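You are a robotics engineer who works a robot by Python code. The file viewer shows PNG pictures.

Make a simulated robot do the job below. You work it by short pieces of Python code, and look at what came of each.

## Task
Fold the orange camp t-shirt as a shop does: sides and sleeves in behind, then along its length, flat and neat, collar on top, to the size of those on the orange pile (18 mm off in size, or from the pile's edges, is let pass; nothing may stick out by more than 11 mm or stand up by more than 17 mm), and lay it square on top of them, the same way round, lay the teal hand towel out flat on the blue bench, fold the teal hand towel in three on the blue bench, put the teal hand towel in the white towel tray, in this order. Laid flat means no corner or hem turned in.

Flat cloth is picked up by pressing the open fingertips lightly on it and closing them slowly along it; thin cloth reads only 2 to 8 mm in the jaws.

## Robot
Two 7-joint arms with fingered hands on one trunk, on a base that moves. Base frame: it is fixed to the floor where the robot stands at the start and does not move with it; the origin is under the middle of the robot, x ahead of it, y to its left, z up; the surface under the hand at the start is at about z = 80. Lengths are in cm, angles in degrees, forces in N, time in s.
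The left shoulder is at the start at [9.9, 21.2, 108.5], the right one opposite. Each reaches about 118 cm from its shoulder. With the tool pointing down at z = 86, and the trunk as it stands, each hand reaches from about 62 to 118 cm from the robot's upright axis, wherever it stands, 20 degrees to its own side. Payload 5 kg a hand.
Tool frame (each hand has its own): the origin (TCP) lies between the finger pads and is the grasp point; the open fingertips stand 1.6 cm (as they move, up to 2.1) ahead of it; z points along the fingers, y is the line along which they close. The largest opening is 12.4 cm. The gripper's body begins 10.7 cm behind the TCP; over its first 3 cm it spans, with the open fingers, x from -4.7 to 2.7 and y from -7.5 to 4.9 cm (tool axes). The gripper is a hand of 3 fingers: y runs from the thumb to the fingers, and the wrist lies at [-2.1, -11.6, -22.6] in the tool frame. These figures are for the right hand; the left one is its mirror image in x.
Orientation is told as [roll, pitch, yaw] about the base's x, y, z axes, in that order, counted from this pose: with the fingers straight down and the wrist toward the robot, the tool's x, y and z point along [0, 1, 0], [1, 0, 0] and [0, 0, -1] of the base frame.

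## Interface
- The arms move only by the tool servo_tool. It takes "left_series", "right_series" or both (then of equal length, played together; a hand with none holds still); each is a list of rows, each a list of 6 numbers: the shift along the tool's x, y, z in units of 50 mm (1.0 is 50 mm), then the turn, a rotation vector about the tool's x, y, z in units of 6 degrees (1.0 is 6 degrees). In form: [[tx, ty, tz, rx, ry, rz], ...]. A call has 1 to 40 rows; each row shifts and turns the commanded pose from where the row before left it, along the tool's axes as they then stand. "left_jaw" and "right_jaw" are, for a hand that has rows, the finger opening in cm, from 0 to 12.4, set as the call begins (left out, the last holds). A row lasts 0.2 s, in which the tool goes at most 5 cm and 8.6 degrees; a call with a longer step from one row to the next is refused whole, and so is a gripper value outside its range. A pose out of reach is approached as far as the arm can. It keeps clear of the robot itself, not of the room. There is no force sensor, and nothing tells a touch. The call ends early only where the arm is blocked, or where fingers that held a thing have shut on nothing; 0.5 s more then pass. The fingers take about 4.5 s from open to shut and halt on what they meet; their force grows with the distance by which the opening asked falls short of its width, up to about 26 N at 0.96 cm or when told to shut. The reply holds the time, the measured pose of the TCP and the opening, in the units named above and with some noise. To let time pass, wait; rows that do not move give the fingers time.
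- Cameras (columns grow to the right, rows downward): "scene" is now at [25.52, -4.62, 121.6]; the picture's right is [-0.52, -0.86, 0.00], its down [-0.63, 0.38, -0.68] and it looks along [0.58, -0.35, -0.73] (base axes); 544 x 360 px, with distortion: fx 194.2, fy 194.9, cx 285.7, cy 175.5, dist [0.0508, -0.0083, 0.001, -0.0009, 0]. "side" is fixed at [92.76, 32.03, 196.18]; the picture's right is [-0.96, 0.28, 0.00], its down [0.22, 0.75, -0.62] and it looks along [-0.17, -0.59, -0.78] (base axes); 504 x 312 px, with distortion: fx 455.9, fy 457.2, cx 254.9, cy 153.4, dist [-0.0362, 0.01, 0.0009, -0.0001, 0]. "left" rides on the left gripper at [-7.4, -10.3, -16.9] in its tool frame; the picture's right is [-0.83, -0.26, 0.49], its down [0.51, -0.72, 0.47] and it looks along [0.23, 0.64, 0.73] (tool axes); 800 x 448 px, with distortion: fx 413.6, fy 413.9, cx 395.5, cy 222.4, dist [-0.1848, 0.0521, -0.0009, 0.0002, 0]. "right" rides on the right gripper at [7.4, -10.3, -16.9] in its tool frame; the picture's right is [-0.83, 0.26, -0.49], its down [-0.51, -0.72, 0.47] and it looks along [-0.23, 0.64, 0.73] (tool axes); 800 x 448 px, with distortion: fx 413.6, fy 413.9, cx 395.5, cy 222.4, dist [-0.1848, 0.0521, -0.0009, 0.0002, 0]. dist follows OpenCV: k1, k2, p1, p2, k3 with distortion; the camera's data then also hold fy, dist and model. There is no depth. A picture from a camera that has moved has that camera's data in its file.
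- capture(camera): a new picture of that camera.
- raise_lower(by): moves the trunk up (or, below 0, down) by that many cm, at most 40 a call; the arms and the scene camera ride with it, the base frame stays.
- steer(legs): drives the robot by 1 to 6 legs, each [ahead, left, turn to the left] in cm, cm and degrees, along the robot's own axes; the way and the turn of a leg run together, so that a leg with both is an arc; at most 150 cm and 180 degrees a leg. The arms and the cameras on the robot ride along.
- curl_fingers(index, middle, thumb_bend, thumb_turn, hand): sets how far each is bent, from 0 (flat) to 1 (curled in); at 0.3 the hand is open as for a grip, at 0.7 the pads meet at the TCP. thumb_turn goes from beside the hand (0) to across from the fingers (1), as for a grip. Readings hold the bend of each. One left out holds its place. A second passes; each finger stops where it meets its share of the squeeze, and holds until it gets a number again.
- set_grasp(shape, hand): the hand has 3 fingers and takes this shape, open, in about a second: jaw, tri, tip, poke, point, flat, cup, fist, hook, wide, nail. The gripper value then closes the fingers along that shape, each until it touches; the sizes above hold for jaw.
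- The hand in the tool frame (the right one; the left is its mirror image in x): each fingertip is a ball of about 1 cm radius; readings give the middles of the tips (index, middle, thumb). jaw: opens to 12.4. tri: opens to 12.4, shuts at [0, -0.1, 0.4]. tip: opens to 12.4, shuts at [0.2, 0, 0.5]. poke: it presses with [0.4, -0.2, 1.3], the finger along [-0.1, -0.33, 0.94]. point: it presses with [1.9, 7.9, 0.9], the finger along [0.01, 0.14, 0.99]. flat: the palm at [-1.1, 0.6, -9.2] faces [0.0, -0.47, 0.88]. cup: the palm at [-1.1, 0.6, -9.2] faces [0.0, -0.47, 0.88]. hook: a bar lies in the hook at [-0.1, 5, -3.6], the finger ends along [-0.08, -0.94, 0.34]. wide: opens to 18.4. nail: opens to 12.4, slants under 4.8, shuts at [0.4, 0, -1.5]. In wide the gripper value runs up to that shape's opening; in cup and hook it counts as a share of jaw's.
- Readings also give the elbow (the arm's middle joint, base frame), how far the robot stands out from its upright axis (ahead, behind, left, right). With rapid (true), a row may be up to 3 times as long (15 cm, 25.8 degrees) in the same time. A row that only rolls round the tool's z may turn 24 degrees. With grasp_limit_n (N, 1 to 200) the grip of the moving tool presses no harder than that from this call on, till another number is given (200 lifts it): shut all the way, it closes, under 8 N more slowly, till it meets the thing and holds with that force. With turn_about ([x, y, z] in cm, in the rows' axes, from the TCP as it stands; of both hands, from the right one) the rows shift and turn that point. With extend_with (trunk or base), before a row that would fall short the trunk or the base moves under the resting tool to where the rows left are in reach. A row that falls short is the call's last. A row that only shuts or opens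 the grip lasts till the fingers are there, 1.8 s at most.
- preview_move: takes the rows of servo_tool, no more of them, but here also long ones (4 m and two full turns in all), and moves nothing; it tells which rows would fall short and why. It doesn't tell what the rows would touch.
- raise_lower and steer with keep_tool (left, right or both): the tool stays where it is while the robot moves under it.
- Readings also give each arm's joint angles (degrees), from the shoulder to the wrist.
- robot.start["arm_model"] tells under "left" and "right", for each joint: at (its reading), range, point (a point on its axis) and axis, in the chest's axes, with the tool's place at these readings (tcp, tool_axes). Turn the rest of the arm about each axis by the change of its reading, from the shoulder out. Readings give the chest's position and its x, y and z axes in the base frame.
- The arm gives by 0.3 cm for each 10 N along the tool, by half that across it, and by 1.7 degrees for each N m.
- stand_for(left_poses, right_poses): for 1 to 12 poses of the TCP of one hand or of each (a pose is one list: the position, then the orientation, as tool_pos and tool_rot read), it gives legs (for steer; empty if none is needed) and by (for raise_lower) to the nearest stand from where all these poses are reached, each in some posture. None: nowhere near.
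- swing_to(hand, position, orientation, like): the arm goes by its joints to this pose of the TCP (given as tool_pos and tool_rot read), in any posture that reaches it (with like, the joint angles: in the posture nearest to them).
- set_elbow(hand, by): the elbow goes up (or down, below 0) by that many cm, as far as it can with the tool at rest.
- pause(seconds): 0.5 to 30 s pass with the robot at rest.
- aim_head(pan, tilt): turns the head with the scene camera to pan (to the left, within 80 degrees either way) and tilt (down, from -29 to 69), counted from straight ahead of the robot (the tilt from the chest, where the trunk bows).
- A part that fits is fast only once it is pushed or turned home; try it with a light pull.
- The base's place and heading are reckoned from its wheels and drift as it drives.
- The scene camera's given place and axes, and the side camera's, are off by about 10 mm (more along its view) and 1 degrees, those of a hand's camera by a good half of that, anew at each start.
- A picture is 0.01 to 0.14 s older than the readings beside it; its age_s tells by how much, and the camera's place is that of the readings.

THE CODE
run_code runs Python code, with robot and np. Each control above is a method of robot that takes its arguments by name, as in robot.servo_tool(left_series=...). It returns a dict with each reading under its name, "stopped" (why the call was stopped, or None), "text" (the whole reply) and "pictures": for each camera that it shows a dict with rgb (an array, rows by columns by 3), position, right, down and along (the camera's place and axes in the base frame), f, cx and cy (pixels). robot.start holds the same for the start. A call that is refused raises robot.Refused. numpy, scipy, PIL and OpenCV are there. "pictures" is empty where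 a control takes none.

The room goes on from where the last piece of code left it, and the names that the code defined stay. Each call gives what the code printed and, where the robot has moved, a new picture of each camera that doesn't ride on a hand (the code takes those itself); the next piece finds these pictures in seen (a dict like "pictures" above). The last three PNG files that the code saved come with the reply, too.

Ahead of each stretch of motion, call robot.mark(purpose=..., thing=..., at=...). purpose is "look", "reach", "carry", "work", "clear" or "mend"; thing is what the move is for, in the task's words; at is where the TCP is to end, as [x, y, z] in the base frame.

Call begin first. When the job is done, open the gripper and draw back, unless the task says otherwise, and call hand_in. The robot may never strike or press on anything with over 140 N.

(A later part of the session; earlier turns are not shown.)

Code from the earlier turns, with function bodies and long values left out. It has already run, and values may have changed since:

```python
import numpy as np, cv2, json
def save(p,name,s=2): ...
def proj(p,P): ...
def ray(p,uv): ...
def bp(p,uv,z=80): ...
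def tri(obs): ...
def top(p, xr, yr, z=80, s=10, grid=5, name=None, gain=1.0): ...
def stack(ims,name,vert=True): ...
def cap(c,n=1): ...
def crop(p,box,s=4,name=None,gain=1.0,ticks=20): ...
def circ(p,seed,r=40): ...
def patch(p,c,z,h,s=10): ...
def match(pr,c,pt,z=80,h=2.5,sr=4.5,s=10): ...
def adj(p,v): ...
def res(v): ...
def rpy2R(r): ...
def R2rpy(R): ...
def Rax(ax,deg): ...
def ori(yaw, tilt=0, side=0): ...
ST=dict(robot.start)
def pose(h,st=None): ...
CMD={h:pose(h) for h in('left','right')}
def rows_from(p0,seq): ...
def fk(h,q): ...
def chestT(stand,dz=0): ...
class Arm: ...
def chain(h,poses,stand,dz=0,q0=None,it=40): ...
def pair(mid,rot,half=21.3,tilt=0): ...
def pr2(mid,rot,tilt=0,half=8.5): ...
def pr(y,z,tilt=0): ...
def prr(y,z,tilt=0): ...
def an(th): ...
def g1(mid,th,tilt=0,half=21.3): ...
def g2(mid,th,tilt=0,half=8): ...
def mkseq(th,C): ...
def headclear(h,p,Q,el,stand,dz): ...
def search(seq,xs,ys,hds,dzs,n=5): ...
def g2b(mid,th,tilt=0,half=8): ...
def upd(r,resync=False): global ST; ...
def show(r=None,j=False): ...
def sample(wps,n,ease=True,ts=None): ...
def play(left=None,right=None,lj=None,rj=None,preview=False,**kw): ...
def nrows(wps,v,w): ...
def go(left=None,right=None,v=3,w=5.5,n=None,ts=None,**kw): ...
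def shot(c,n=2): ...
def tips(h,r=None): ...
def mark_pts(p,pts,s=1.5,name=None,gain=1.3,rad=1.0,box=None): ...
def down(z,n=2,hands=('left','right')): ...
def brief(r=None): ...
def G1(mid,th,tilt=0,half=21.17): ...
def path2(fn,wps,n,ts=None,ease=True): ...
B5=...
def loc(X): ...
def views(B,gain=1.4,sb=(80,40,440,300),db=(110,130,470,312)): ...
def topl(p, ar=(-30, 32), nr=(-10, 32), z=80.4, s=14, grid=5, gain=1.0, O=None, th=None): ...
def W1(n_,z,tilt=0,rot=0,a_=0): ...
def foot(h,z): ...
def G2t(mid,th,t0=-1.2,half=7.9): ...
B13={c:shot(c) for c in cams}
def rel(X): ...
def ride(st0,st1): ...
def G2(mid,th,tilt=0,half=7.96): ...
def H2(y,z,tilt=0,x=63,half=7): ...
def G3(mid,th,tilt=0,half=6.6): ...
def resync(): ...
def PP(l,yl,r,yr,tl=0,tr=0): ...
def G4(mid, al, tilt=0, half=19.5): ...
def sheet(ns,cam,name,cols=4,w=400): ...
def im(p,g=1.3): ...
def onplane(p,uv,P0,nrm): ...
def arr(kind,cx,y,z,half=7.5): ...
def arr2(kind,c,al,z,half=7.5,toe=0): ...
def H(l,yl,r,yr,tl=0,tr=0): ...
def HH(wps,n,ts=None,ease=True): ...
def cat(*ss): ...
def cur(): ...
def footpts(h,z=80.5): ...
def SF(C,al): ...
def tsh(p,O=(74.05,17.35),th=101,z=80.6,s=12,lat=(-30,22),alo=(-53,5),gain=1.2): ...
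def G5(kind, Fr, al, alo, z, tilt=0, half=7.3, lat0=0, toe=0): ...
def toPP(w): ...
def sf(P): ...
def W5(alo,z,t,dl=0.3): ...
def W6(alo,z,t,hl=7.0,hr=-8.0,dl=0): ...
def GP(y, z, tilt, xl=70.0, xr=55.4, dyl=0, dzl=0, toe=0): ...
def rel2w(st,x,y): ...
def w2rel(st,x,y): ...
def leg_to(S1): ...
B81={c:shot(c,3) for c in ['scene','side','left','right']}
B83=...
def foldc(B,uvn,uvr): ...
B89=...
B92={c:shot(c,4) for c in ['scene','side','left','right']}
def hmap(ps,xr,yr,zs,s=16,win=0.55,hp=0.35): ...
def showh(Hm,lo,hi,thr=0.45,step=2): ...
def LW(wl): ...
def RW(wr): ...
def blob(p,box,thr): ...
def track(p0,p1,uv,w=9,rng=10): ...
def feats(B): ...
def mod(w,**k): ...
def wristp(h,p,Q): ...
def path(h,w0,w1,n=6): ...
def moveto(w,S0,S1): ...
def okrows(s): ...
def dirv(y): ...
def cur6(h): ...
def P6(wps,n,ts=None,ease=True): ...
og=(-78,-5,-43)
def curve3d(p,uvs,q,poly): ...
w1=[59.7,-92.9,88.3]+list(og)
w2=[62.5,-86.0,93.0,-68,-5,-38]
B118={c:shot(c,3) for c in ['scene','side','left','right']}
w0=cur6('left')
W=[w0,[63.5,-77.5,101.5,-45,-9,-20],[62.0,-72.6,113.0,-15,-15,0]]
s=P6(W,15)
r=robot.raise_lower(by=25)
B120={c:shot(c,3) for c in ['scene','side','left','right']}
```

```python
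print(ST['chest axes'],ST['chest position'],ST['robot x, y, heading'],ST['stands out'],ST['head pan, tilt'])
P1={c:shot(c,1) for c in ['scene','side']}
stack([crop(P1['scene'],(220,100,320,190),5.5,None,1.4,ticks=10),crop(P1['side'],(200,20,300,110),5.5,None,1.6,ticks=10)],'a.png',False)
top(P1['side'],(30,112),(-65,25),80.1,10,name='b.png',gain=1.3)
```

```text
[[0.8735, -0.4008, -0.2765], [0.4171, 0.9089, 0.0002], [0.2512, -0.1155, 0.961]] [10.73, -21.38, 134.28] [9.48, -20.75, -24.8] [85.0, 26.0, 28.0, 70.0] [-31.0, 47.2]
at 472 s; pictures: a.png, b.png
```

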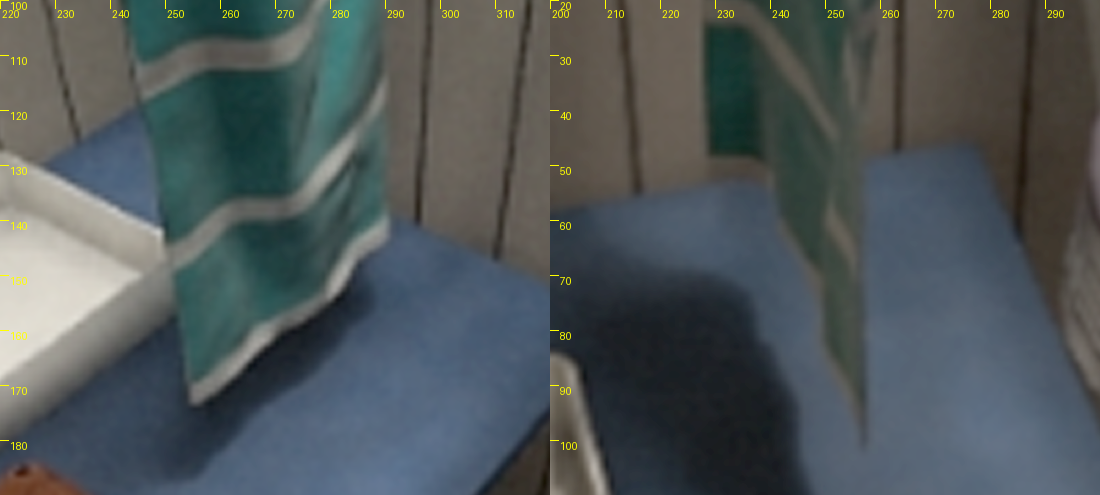

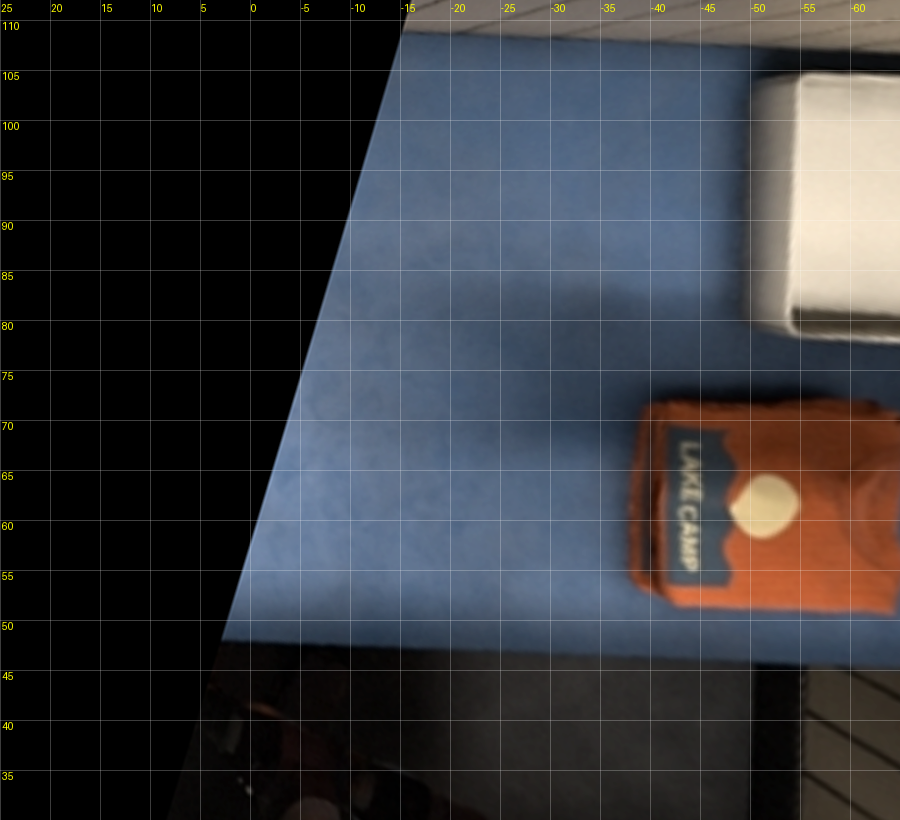

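```python
print(tri([(P1['scene'],(255,173.5)),(P1['side'],(257,101))]),tri([(P1['scene'],(290,143)),(P1['side'],(228.5,53))]))
def chestT(stand,dz=0):
    Rz=Rax([0,0,1],stand[2]); f=np.clip(dz/24.8,-0.3,1.2); pitch=np.radians(36.35+(16.05-36.35)*f)
    Rc=np.array([[np.cos(pitch),0,np.sin(pitch)],[0,1,0],[-np.sin(pitch),0,np.cos(pitch)]])
    return np.array([stand[0],stand[1],0])+Rz@np.array([8.3-6.9*f,0.0,109.5+dz]),Rz@Rc
print(chestT(ST['robot x, y, heading'],24.8)[1].T.round(3))
for h in('left','right'): print(chain(h,[CMD[h]],ST['robot x, y, heading'],24.8,it=20))
TC=np.array([75.2,-6.0]); TH=-2.0
def TF(u,v,z): 
    d=dirv(TH); n_=np.array([-d[1],d[0]]); p=TC+u*d+v*n_; return [p[0],p[1],z]
def TW(u,z,tilt=0,half=12.3,toe=8,v=0): return TF(u,v+half,z)+[TH-toe,tilt]+TF(u,v-half,z)+[TH+toe,tilt]
lay=[TW(-32,135,-15),TW(-32,116,-15),TW(-10,110,-15),TW(10,97,-12),TW(23,83.5,-10)]
fold=[TW(22,82),TW(8,95),TW(-8,83),TW(-22,82),TW(-8,95),TW(8,83)]
for x in(-10,-6,-2):
  for dz in(0,8,16,24.8):
    st=(x,-4,-2); out=[]
    for sq in(lay,fold):
        m=[];e=0
        for i,h in enumerate(('left','right')):
            o=chain(h,[toPP(w)[i] for w in sq],st,dz,q0=[120,40,-60,100,60,-95,70] if h=='left' else [0,80,70,110,90,-80,10]); m.append([a[2] if a[1]<0.5 else -1 for a in o])
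        out.append(m)
    print(x,dz,out)
```

```text
(array([ 62.71875387, -70.24947357,  89.45075194]), [0.22, 0.22]) (array([  64.79458736, -100.03776712,   85.66904515]), [1.0, 1.0])
[[ 0.872 -0.403 -0.276]
 [ 0.419  0.908  0.   ]
 [ 0.251 -0.116  0.961]]
[(array([128.,   0., -87.,  87.,  60., -98.,  91.]), np.float64(0.0), 17, array([ 60., -24., 152.]))]
[(array([-22., 119.,  45.,  89., 102., -43.,  14.]), np.float64(0.0), 28, array([  3., -86., 152.]))]
-10 0 [[[8, 3, 25, 44, 46], [16, 4, 15, 3, -1]], [[42, 37, 30, 10, 31, 45], [-1, 1, 10, 10, 11, 0]]]
-10 8 [[[15, -1, 24, 51, 42], [17, -1, 14, 1, -1]], [[37, 43, 35, 15, 33, 51], [-1, -1, 6, 11, 9, -1]]]
-10 16 [[[10, -1, 25, 58, 31], [10, -1, 11, -1, -1]], [[-1, 49, 42, 22, 38, 53], [-1, -1, 2, 7, 5, -1]]]
-10 24.8 [[[5, -1, 29, 54, -1], [5, -1, 7, -1, -1]], [[-1, 52, 52, 31, 44, 46], [-1, -1, -1, -1, 0, -1]]]
-6 0 [[[6, -1, 20, 42, 51], [17, 0, 17, 6, -1]], [[48, 36, 24, 4, 25, 43], [-1, 4, 12, 5, 13, 3]]]
-6 8 [[[13, -1, 18, 49, 48], [13, -1, 16, 4, -1]], [[44, 41, 29, 9, 27, 49], [-1, 2, 8, 10, 11, 0]]]
-6 16 [[[6, -1, 19, 55, 43], [6, -1, 13, 0, -1]], [[38, 47, 36, 16, 31, 55], [-1, -1, 4, 8, 7, -1]]]
-6 24.8 [[[0, -1, 23, 58, 25], [1, -1, 9, -1, -1]], [[-1, 56, 45, 26, 38, 51], [-1, -1, -1, -1, 2, -1]]]
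-2 0 [[[4, -1, 14, 40, 53], [18, -1, 15, 9, -1]], [[47, 35, 18, -1, 19, 42], [-1, 7, 14, -1, 15, 6]]]
-2 8 [[[10, -1, 13, 43, 53], [10, -1, 13, 6, -1]], [[49, 40, 23, 4, 21, 48], [-1, 4, 10, 4, 13, 2]]]
-2 16 [[[2, -1, 14, 47, 48], [3, -1, 14, 3, -1]], [[45, 45, 30, 11, 25, 53], [-1, 1, 5, 9, 9, -1]]]
-2 24.8 [[[-1, -1, 17, 55, 41], [-1, -1, 11, -1, -1]], [[34, 51, 39, 21, 32, 54], [-1, -1, -1, -1, 4, -1]]]
at 472 s; pictures: none, as the robot has not moved
```

```python
def ev(seqs,st):
    out=[];q={'left':[120,40,-60,100,60,-95,70],'right':[0,90,60,110,90,-70,10]}
    for h,i in(('left',0),('right',1)):
        m=[]
        for w,dz in seqs:
            o=chain(h,[toPP(w)[i]],st,dz,q0=q[h],it=40)[0]; q[h]=o[0]; m.append(o[2] if o[1]<0.5 else -1)
        out.append(m)
    return out
seqs=[(TW(-30,137,-20),24.8),(TW(-30,117,-20),4.8),(TW(-10,110,-15),4.8),(TW(10,97,-12),4.8),(TW(23,83.5,-10),4.8),(TW(22,82),4.8),(TW(8,95),4.8),(TW(-8,83),4.8),(TW(-22,82),4.8)]
res_=[]
for x in(-10,-7,-4):
  for y in(-8,-2,4):
    for hd in(0,8,16):
        o=ev(seqs,(x,y,hd)); res_.append((min(min(o[0]),min(o[1])),x,y,hd,o))
res_.sort(key=lambda r:-r[0])
for r_ in res_[:10]: print(r_)
```

```text
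(-1, -10, -8, 0, [[6, 1, 25, 50, 44, 39, 41, 34, 13], [6, 0, 13, 1, -1, -1, -1, 7, 11]])
(-1, -10, -8, 8, [[10, 4, 29, 49, 30, 22, 42, 39, 17], [2, -1, 20, 11, -1, -1, 9, 16, 8]])
(-1, -10, -8, 16, [[14, 8, 34, 37, 12, -1, 35, 44, 22], [-1, -1, 16, 21, 9, 7, 19, 24, 4]])
(-1, -10, -2, 0, [[7, 1, 26, 48, 39, 34, 40, 35, 14], [5, -1, 19, 6, -1, -1, 4, 12, 12]])
(-1, -10, -2, 8, [[11, 5, 30, 44, 26, 16, 41, 40, 19], [2, -1, 19, 16, 3, 0, 14, 21, 8]])
(-1, -10, -2, 16, [[14, 9, 35, 33, 4, -1, 30, 42, 23], [-1, -1, 16, 25, 12, 10, 23, 23, 4]])
(-1, -10, 4, 0, [[9, 3, 28, 47, 34, 29, 39, 36, 16], [5, -1, 24, 10, -1, -1, 8, 17, 12]])
(-1, -10, 4, 8, [[13, 7, 32, 39, 20, -1, -1, -1, -1], [2, -1, 20, 19, 6, 3, 18, 26, 8]])
(-1, -10, 4, 16, [[16, 11, 36, 28, -1, -1, -1, -1, -1], [-1, -1, 17, 29, 15, 14, 28, 24, 5]])
(-1, -7, -8, 0, [[3, -1, 21, 48, 48, 44, 40, 29, 9], [3, -1, 14, 3, -1, -1, 1, 8, 8]])
at 472 s; pictures: none, as the robot has not moved
```

```python
res_=[]
for dz in (0,5):
  seqs=[(TW(-10,110,-15),dz),(TW(10,97,-12),dz),(TW(23,83.5,-8),dz),(TW(22,82,0,toe=0),dz),(TW(8,95,0,toe=0),dz),(TW(-8,83,10,toe=0),dz),(TW(-22,82,0,toe=0),dz),(TW(8,83,-10,toe=0),dz)]
  for x in(-6,-4,-2):
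    for y in(-6,0,6):
      for hd in(4,10,16):
        o=ev(seqs,(x,y,hd)); res_.append((min(min(o[0]),min(o[1])),dz,x,y,hd,o))
res_.sort(key=lambda r:-r[0])
for r_ in res_[:8]: print(r_)
stack([top(B81['right'],(-90,50),(-60,100),0,3.3,grid=20,gain=4),top(B83['right'],(-90,50),(-60,100),0,3.3,grid=20,gain=4)],'a.png',False)
im(B89['right'],3.5).save('b.png')
```

```text
(3, 5, -6, 6, 4, [[25, 45, 31, 26, 35, 33, 14, 44], [16, 19, 5, 3, 16, 22, 4, 16]])
(2, 5, -6, -6, 10, [[25, 48, 31, 27, 38, 36, 13, 48], [13, 18, 6, 3, 15, 19, 2, 14]])
(2, 5, -6, 6, 10, [[29, 38, 21, 16, 34, 34, 18, 37], [14, 26, 12, 10, 23, 26, 2, 23]])
(1, 0, -6, 0, 4, [[24, 42, 38, 34, 33, 31, 9, 42], [17, 17, 5, 2, 14, 20, 1, 15]])
(1, 0, -6, 6, 4, [[26, 41, 33, 29, 32, 31, 12, 41], [18, 21, 8, 5, 18, 25, 1, 19]])
(1, 5, -6, 0, 10, [[26, 43, 26, 22, 38, 35, 15, 43], [13, 22, 9, 7, 19, 24, 1, 19]])
(1, 5, -4, 0, 4, [[20, 45, 39, 35, 35, 33, 9, 45], [13, 16, 4, 1, 13, 18, 1, 13]])
(1, 5, -4, 6, 4, [[22, 44, 33, 29, 35, 33, 12, 43], [14, 20, 7, 5, 18, 23, 1, 18]])
at 472 s; pictures: a.png, b.png
```

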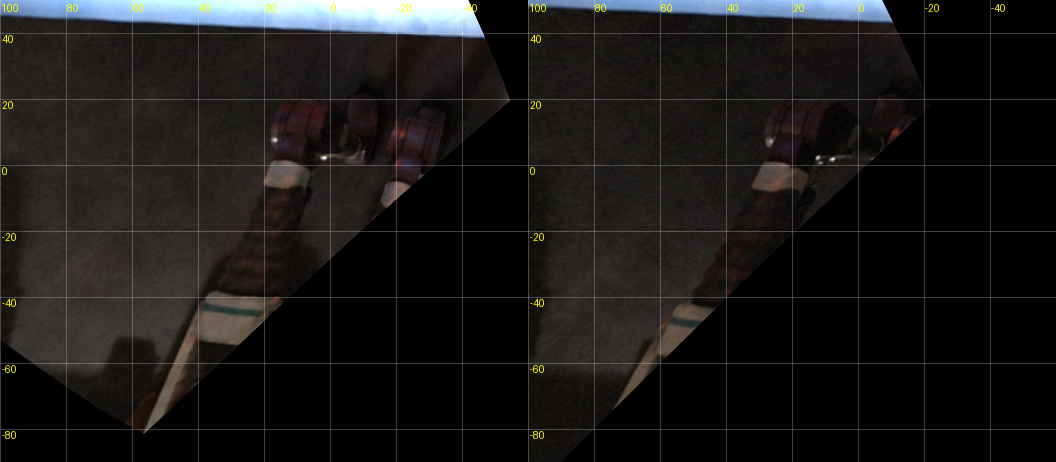

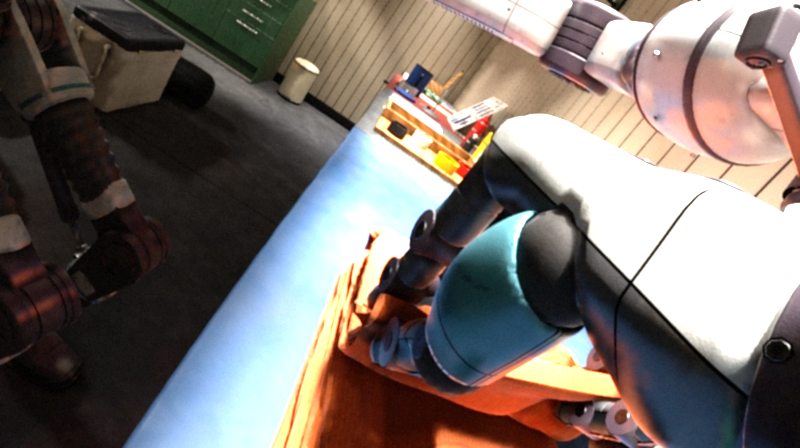

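```python
print('yellow corner',[bp(P1['side'],(435,18),z).round(0) for z in (70,80,90)])
hits=[]
for k,v in list(globals().items()):
    if isinstance(v,dict) and k[0] in 'ABCPS':
        for c,p in v.items():
            if isinstance(p,dict) and 'rgb' in p:
                for X in [(-40,0,20),(-40,0,70)]:
                    d=np.array(X)-p['position']; cs=d@np.array(p['along'])/np.linalg.norm(d)
                    if cs>0.55:
                        u=proj(p,np.array(X,float))
                        if 0<u[0]<p['rgb'].shape[1] and 0<u[1]<p['rgb'].shape[0]: hits.append((k,c,X[2],u.round(0)))
print(len(hits),hits[:40])
```

```text
yellow corner [array([[ -38., -118.,   70.]]), array([[ -28., -106.,   80.]]), array([[-17., -94.,  90.]])]
18 [('B5', 'left', 20, array([651., 129.])), ('B6', 'left', 20, array([574.,   4.])), ('B10', 'left', 20, array([571.,  36.])), ('B11', 'right', 20, array([120.,   6.])), ('B13', 'right', 20, array([102.,  73.])), ('B14', 'right', 20, array([97., 66.])), ('B15', 'right', 20, array([97., 66.])), ('B21', 'right', 20, array([15.,  7.])), ('B92', 'right', 20, array([22., 54.])), ('B94', 'right', 20, array([21., 54.])), ('B95', 'right', 20, array([21., 54.])), ('B97', 'right', 20, array([21., 54.])), ('B99', 'right', 20, array([22., 54.])), ('B100', 'right', 20, array([31.,  6.])), ('B102', 'right', 20, array([37., 36.])), ('B103', 'right', 20, array([37., 36.])), ('B104', 'right', 20, array([37., 36.])), ('B106', 'right', 20, array([42., 37.]))]
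at 472 s; pictures: none, as the robot has not moved
```

```python
pts=[(x,y,0) for x in(-60,-45,-30) for y in(-30,0,30)]
stack([mark_pts(B5['left'],pts,1.0,gain=2.6,rad=1.5),mark_pts(B13['right'],pts,1.0,gain=2.6,rad=1.5)],'a.png',True)
mark_pts(B92['right'],pts,1.3,'b.png',gain=2.8,rad=1.5)
```

```text
at 472 s; pictures: a.png, b.png
```

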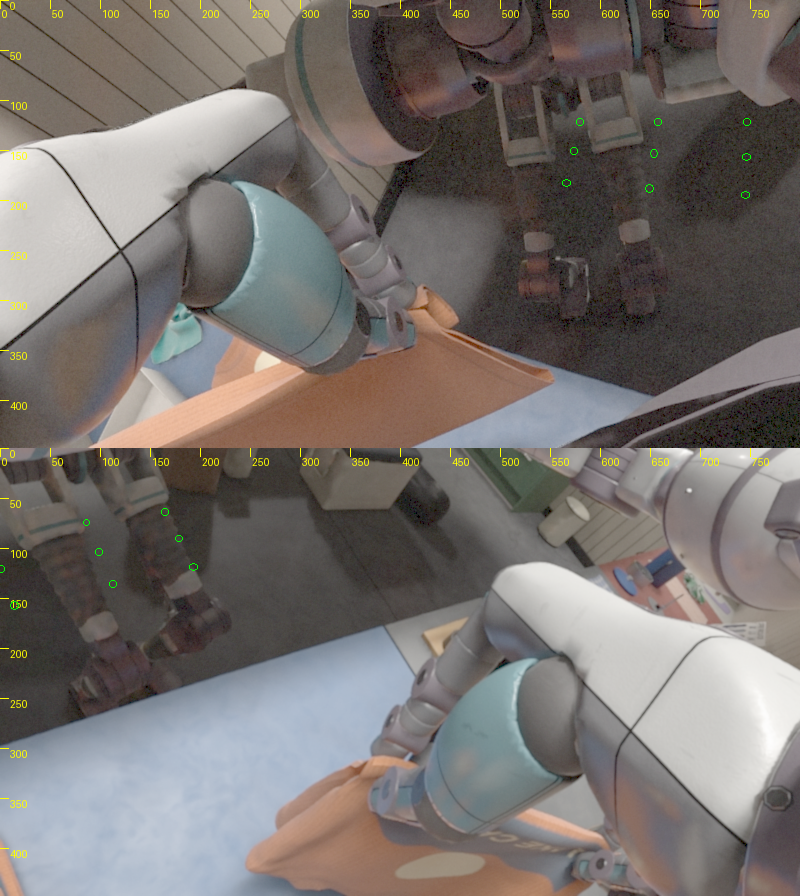

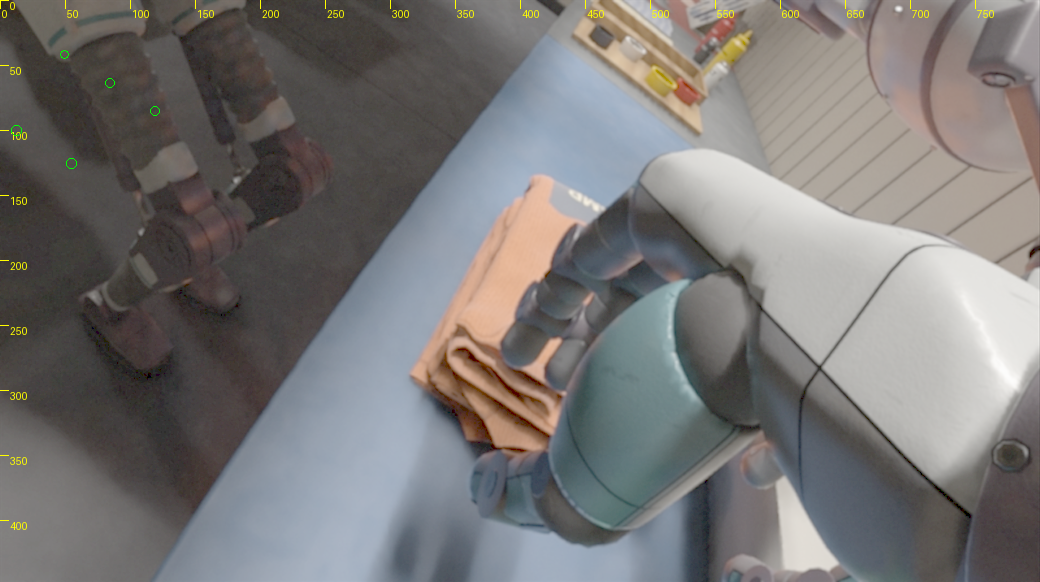

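```python
TC=np.array([76.0,-6.0])
for st in [(-18,2,8),(-18,0,4),(-21,2,8)]:
    print(st,ev([(TW(-32,142,-20),24.8),(TW(-32,142,-10),24.8),(TW(-32,117,-20),0),(TW(-32,117,-10),0),(TW(-32,113,-15),0)],st))
for st in [(2,2,8),(2,4,12),(5,2,12),(-2,2,8)]:
    print(st,ev([(TW(-10,113,-15),0),(TW(10,97,-12),0),(TW(23,83.5,-8),0),(TW(22,82,0,toe=0),0),(TW(8,95,0,toe=0),0),(TW(-7,83,10,toe=0),0)],st))
```

```text
(-18, 2, 8) [[24, 30, 16, 22, 16], [13, 20, 7, 13, 6]]
(-18, 0, 4) [[21, 28, 14, 20, 14], [15, 21, 8, 14, 8]]
(-21, 2, 8) [[28, 33, 20, 23, 20], [17, 23, 10, 16, 10]]
(2, 2, 8) [[19, 39, 38, 35, 31, 29], [9, 28, 17, 14, 25, 15]]
(2, 4, 12) [[22, 39, 30, 27, 32, 31], [8, 28, 23, 20, 31, 14]]
(5, 2, 12) [[18, 38, 35, 32, 31, 27], [4, 23, 24, 21, 26, 9]]
(-2, 2, 8) [[24, 41, 34, 30, 33, 31], [13, 25, 14, 11, 22, 21]]
at 472 s; pictures: none, as the robot has not moved
```

```python
L1=(-18,2,8); S0=ST['robot x, y, heading']
wt=TW(-32,142.5,-12,half=12.0,toe=6)
w1=moveto(wt[:5],L1,S0)+moveto(wt[5:],L1,S0); w0=cur(); print(np.round(w0,1),np.round(w1,1))
wm=list(np.array(w0)+(np.array(w1)-w0)*np.array([.25,.25,.9,.25,.4]*2))
s=HH([w0,wm,w1],24,ts=[0,8,24]); print(okrows(s),[round(float(np.linalg.norm(a[0]-b[0])),1) for a,b in zip(s['left'],s['right'])][::3])
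r=play(**s,preview=True)
if r['text'].startswith('every row'):
    robot.mark(purpose='carry',thing='teal hand towel',at=[float(v) for v in wt[5:8]])
    r=play(**s); show(j=True)
    B121={c:shot(c,1) for c in ['scene','side','left','right']}
    stack([im(B121['left'],1.5),im(B121['right'],1.5)],'a.png',True)
```

```text
[ 62.3 -72.8 137.7 -15.1 -14.9  63.  -95.6 137.7 -15.  -14.7] [ 64.7 -50.3 142.5 -40.8 -12.   51.  -70.  142.5 -28.8 -12. ]
0.3278054334348803 [22.8, 22.6, 22.3, 22.2, 22.2, 22.5, 23.0, 23.7]
every row is in reach
left fingertips at the last pose, as now bent (base frame): [[64.7, -51.5, 142.5], [66.0, -49.4, 142.5], [64.3, -49.4, 142.4]]
right fingertips at the last pose, as now bent (base frame): [[52.0, -70.0, 142.4], [50.7, -71.6, 142.3], [49.9, -69.6, 142.1]]
t 478.3 stopped None
left [64.44, -50.17, 142.93] [0.0, -12.3, -40.6] w 0.0 err [-0.29  0.11  0.43] 0.4 [0.68, 0.7, 0.7, 1.0] ([122.8, 32.5, -71.3, 114.6, 69.3, -89.4, 65.1], [67.01, 1.31, 147.3])
right [51.02, -69.84, 142.74] [0.4, -12.0, -29.0] w 0.0 err [-0.01  0.15  0.24] 0.4 [0.69, 0.71, 0.69, 1.0] ([5.6, 123.5, 37.1, 125.2, 87.3, -61.7, 65.1], [-5.6, -79.69, 161.12])
at 481 s; pictures: scene, side, a.png
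```

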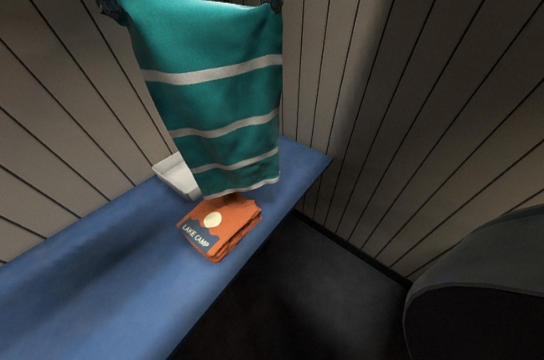

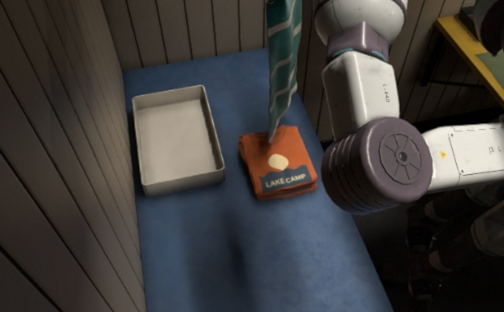

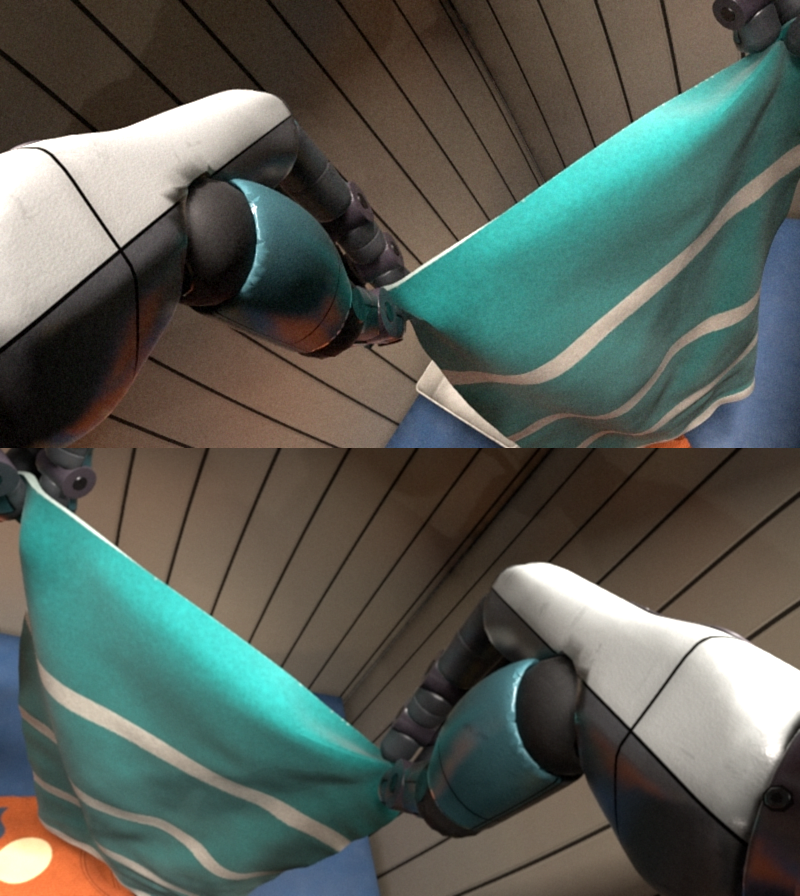

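```python
r=robot.steer(legs=[leg_to(L1)]); upd(r); print(r['stopped'],ST['robot x, y, heading'])
r=robot.aim_head(pan=-10,tilt=40); upd(r); resync(); show(j=True); print(np.round(cur(),1))
B122={c:shot(c,2) for c in ['scene','side','left','right']}
stack([im(B122['left'],1.5),im(B122['right'],1.5)],'a.png',True)
top(B122['scene'],(30,115),(-65,35),80.1,9,name='b.png',gain=1.2)
```

```text
None [-18.06, 1.73, 8.2]
t 485.1 stopped None
left [44.78, 6.62, 142.83] [0.0, -12.1, -8.2] w 0.0 err [ 0.08 -0.05  0.08] 0.0 [0.68, 0.7, 0.7, 1.0] ([122.7, 32.5, -71.3, 114.5, 69.5, -89.3, 64.9], [19.21, 51.4, 147.22])
right [44.05, -17.12, 142.65] [0.3, -12.3, 3.7] w 0.0 err [ 0.16 -0.02 -0.1 ] 0.0 [0.68, 0.71, 0.69, 1.0] ([5.6, 123.5, 37.0, 125.4, 86.8, -61.7, 65.4], [1.69, -55.91, 161.1])
[ 44.7   6.7 142.8  -8.2 -12.1  43.9 -17.1 142.8   3.8 -12.3]
at 489 s; pictures: scene, side, a.png, b.png
```

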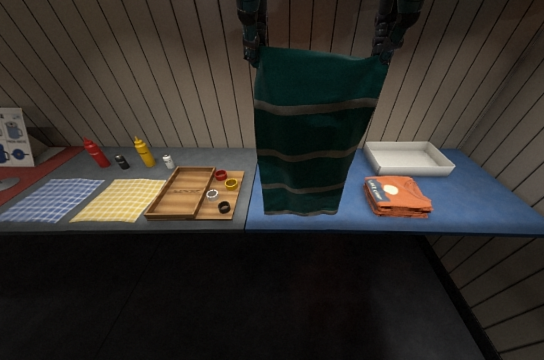

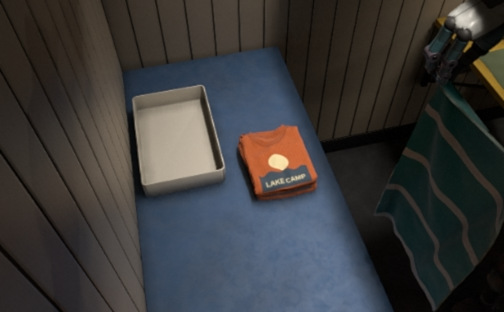

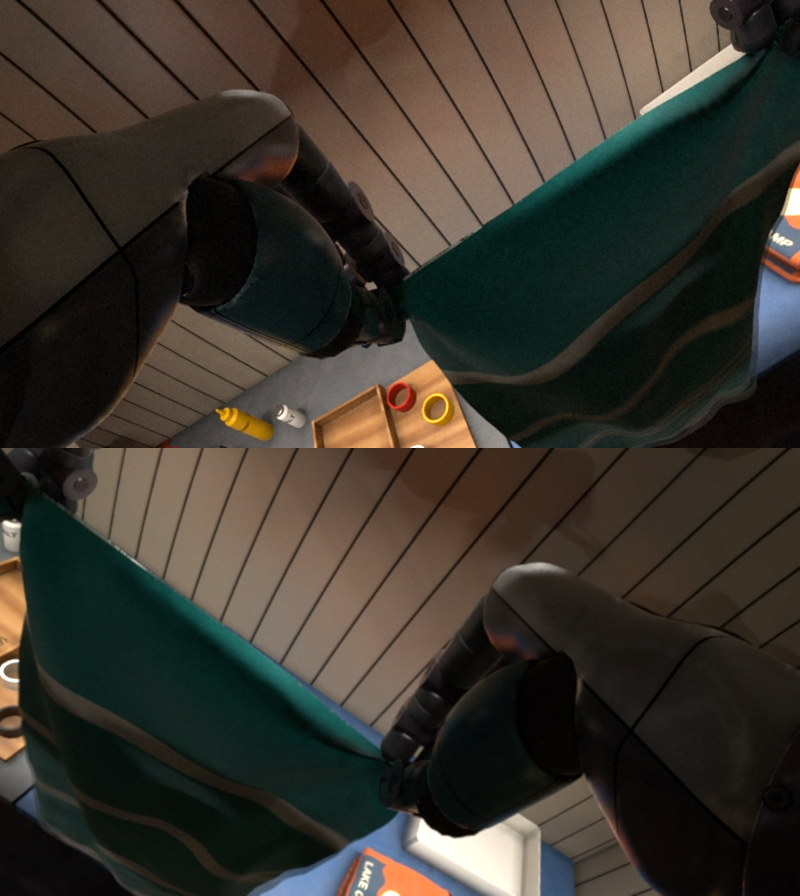

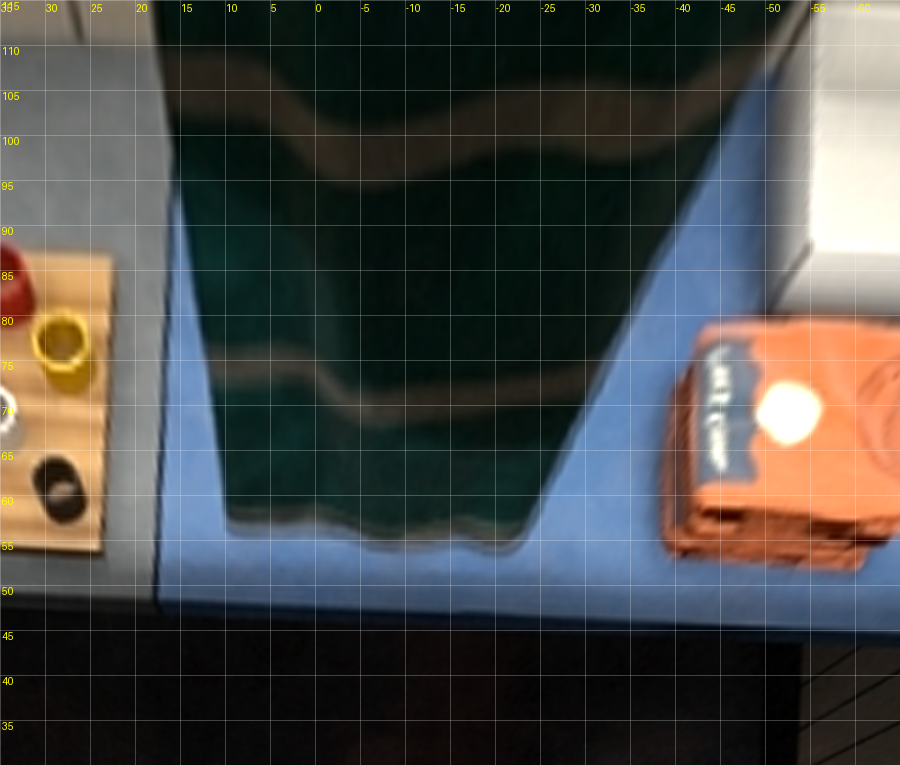

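```python
robot.mark(purpose='work',thing='teal hand towel',at=[98.0,-18.5,83.5])
r=robot.raise_lower(by=-25); upd(r); resync(); show(j=True)
B123={c:shot(c,1) for c in ['scene','side']}
r=robot.steer(legs=[leg_to((0,2,8.2))]); upd(r); resync(); print(r['stopped'],ST['robot x, y, heading'],np.round(cur(),1))
B124={c:shot(c,2) for c in ['scene','side','left','right']}
stack([im(B124['left'],1.5),im(B124['right'],1.5)],'a.png',True)
stack([im(B123['scene'],1.4),im(B123['side'],1.4)],'b.png',False)
```

```text
t 492.8 stopped None
left [44.66, 6.6, 117.97] [-0.2, -12.0, -8.3] w 0.0 err [ 0.08 -0.05  0.08] 0.0 [0.68, 0.7, 0.7, 1.0] ([124.5, 21.3, -45.3, 121.4, 59.1, -114.6, 61.0], [31.97, 45.28, 109.51])
right [43.99, -17.07, 117.75] [0.3, -12.3, 3.6] w 0.0 err [ 0.16 -0.02 -0.1 ] 0.0 [0.68, 0.71, 0.69, 1.0] ([37.2, 121.8, 31.6, 131.9, 90.6, -63.6, 66.1], [2.9, -56.71, 135.2])
None [-0.46, 1.95, 8.2] [ 62.5   7.1 117.8  -8.2 -12.   61.8 -16.7 117.8   3.8 -12.3]
at 499 s; pictures: scene, side, a.png, b.png
```

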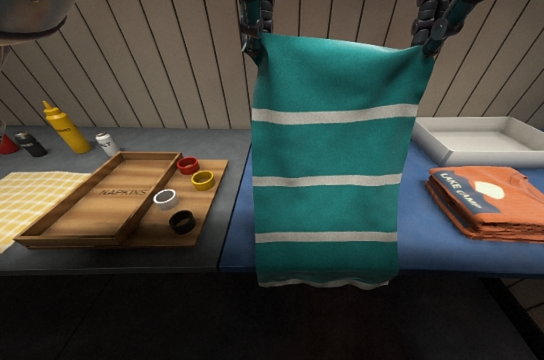

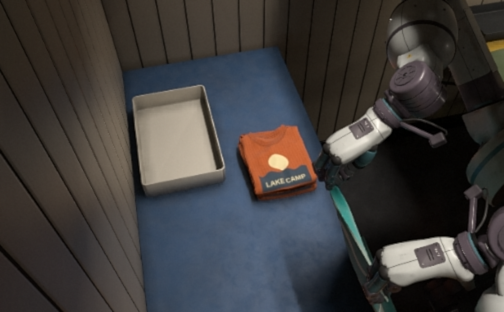

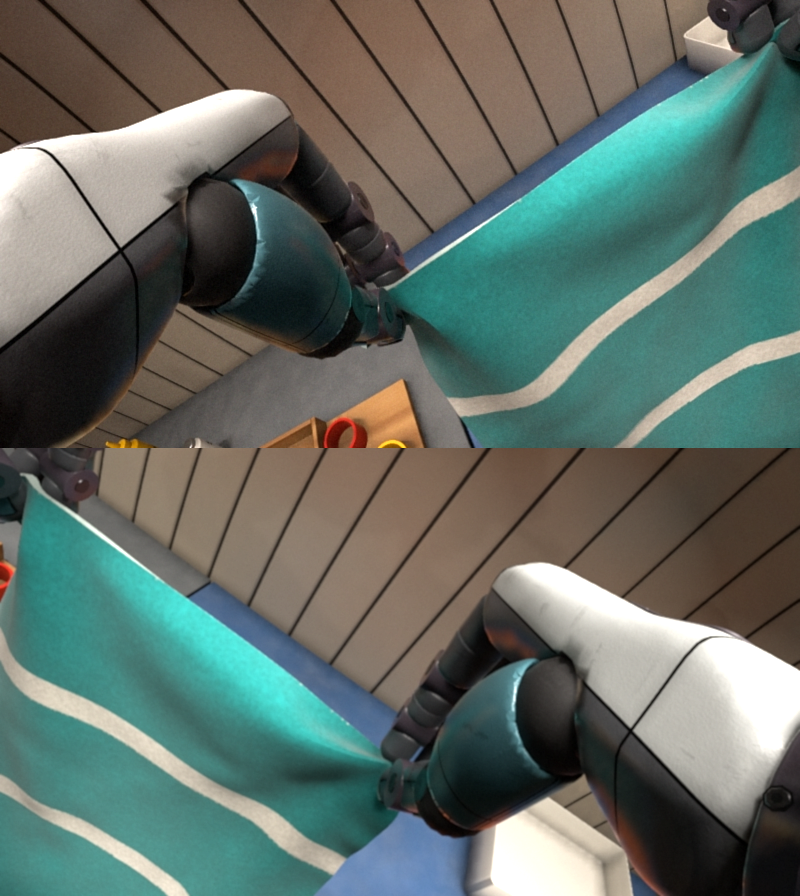

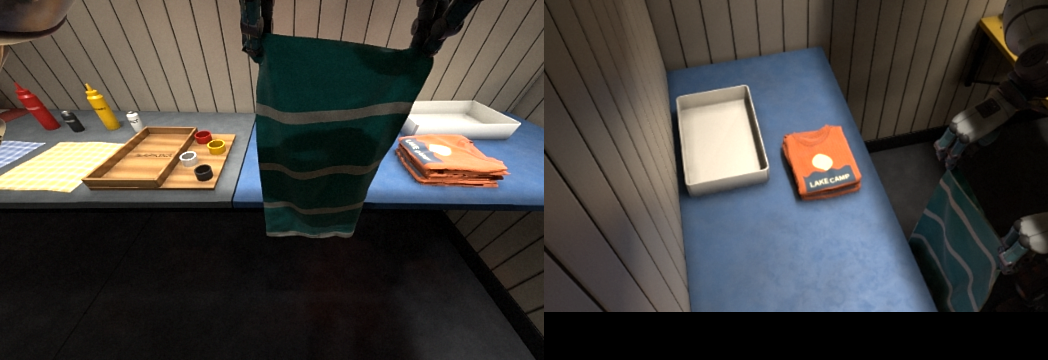

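```python
Sc=B124['scene']
print('wall',[bp(Sc,uv,80.1).round(1) for uv in [(230,129),(100,128)]],'edge',[bp(Sc,uv,80.1).round(1) for uv in [(240,266),(420,268)]])
w0=cur()
w1=TW(2,103,-12,half=12.0,toe=6); w2=TW(16,89.5,-10,half=12.0,toe=5)
s=HH([w0,w1,w2],22); print(okrows(s))
r=play(**s,preview=True)
if r['text'].startswith('every row'):
    r=play(**s); show(j=True)
    B125={c:shot(c,3) for c in ['scene','side','left','right']}
    stack([im(B125['left'],1.3),im(B125['right'],1.3)],'a.png',True)
    top(B125['scene'],(40,115),(-45,25),80.3,12,name='b.png',gain=1.2)
```

```text
wall [array([[109.8,  26.2,  80.1]]), array([[111.2,  81.4,  80.1]])] edge [array([[48.2, 13. , 80.1]]), array([[ 46.8, -24.3,  80.1]])]
0.4867219214405996
every row is in reach
left fingertips at the last pose, as now bent (base frame): [[93.6, 4.4, 89.0], [93.6, 6.8, 89.0], [92.1, 5.9, 89.0]]
right fingertips at the last pose, as now bent (base frame): [[92.7, -18.3, 89.0], [92.4, -20.4, 88.9], [90.6, -19.1, 88.8]]
t 504.5 stopped None
left [92.59, 5.4, 89.45] [0.1, -10.0, -7.2] w 0.0 err [ 0.18 -0.03 -0.05] 0.2 [0.68, 0.7, 0.7, 1.0] ([113.0, 18.3, -69.0, 85.8, 41.0, -73.0, 48.4], [50.29, 42.5, 98.9])
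right [91.76, -18.72, 89.28] [0.3, -10.2, 3.1] w 0.0 err [ 0.19 -0.17 -0.22] 0.4 [0.68, 0.71, 0.69, 1.0] ([-11.8, 134.6, 30.8, 101.5, 60.5, -34.3, 79.2], [45.19, -46.01, 129.32])
at 505 s; pictures: scene, side, a.png, b.png
```

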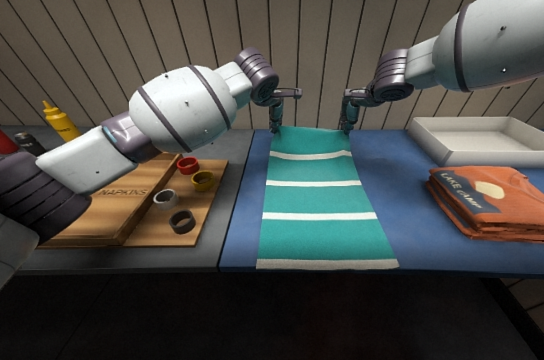

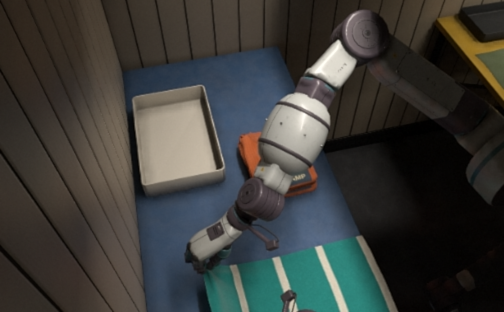

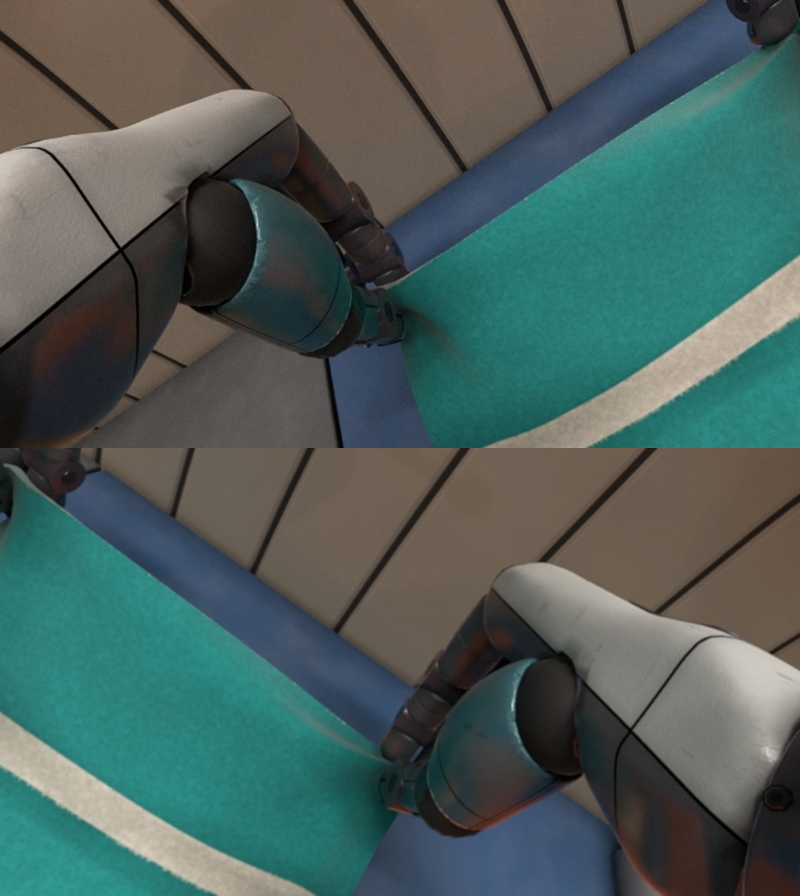

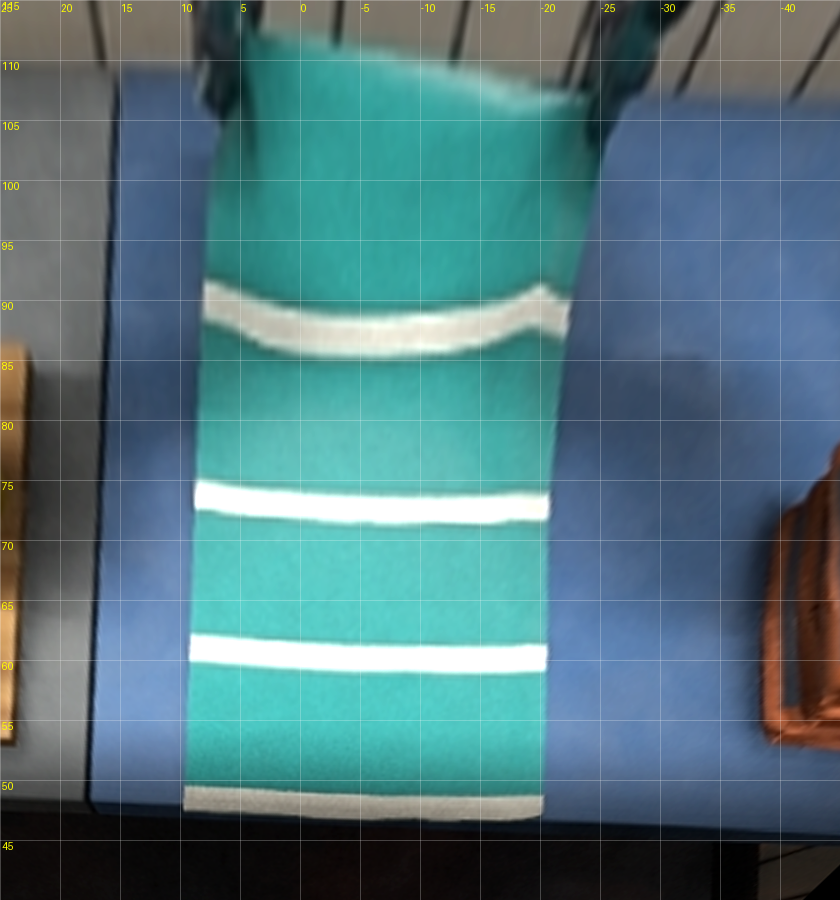

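```python
r=robot.set_elbow(hand='left',by=12); upd(r); show(j=True)
w0=cur()
w1=TW(19.5,86.3,-7,half=12.0,toe=5); w2=TW(21.3,83.2,-5,half=12.0,toe=5); w2[0]-=0.2; w2[5]+=0.4
s=HH([w0,w1,w2],9)
r=play(**s,preview=True)
if r['text'].startswith('every row'):
    r=play(**s); show(j=True)
    B126={c:shot(c,3) for c in ['scene','side','left','right']}
    stack([im(B126['left'],1.3),im(B126['right'],1.3)],'a.png',True)
    top(B126['scene'],(40,115),(-45,25),80.3,12,name='b.png',gain=1.2)
```

```text
t 506.2 stopped None
left [92.57, 5.42, 89.42] [0.2, -10.0, -7.3] w 0.0 err [ 0.16 -0.01 -0.08] 0.3 [0.68, 0.7, 0.7, 1.0] ([129.1, 20.8, -92.5, 85.8, 53.0, -60.8, 60.6], [50.39, 44.39, 110.4])
right [91.75, -18.68, 89.29] [0.3, -10.2, 3.1] w 0.0 err [ 0.18 -0.13 -0.21] 0.4 [0.68, 0.71, 0.69, 1.0] ([-11.8, 134.6, 30.8, 101.5, 60.4, -34.3, 79.2], [45.19, -46.01, 129.32])
every row is in reach
left fingertips at the last pose, as now bent (base frame): [[98.7, 4.2, 82.7], [98.7, 6.7, 82.6], [97.1, 5.7, 82.7]]
right fingertips at the last pose, as now bent (base frame): [[98.4, -18.4, 82.6], [98.1, -20.6, 82.6], [96.3, -19.2, 82.6]]
t 508.5 stopped None
left [97.72, 5.24, 83.19] [0.0, -5.0, -6.7] w 0.0 err [ 0.21 -0.01 -0.01] 0.3 [0.68, 0.7, 0.7, 1.0] ([125.1, 14.4, -92.8, 70.5, 58.1, -57.1, 51.8], [52.39, 39.39, 107.21])
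right [97.38, -18.88, 83.01] [-0.1, -5.1, 3.1] w 0.0 err [ 0.11 -0.14 -0.19] 0.2 [0.69, 0.71, 0.69, 1.0] ([-24.6, 137.6, 38.2, 87.7, 71.7, -33.1, 65.2], [50.42, -43.1, 123.8])
at 508 s; pictures: scene, side, a.png, b.png
```

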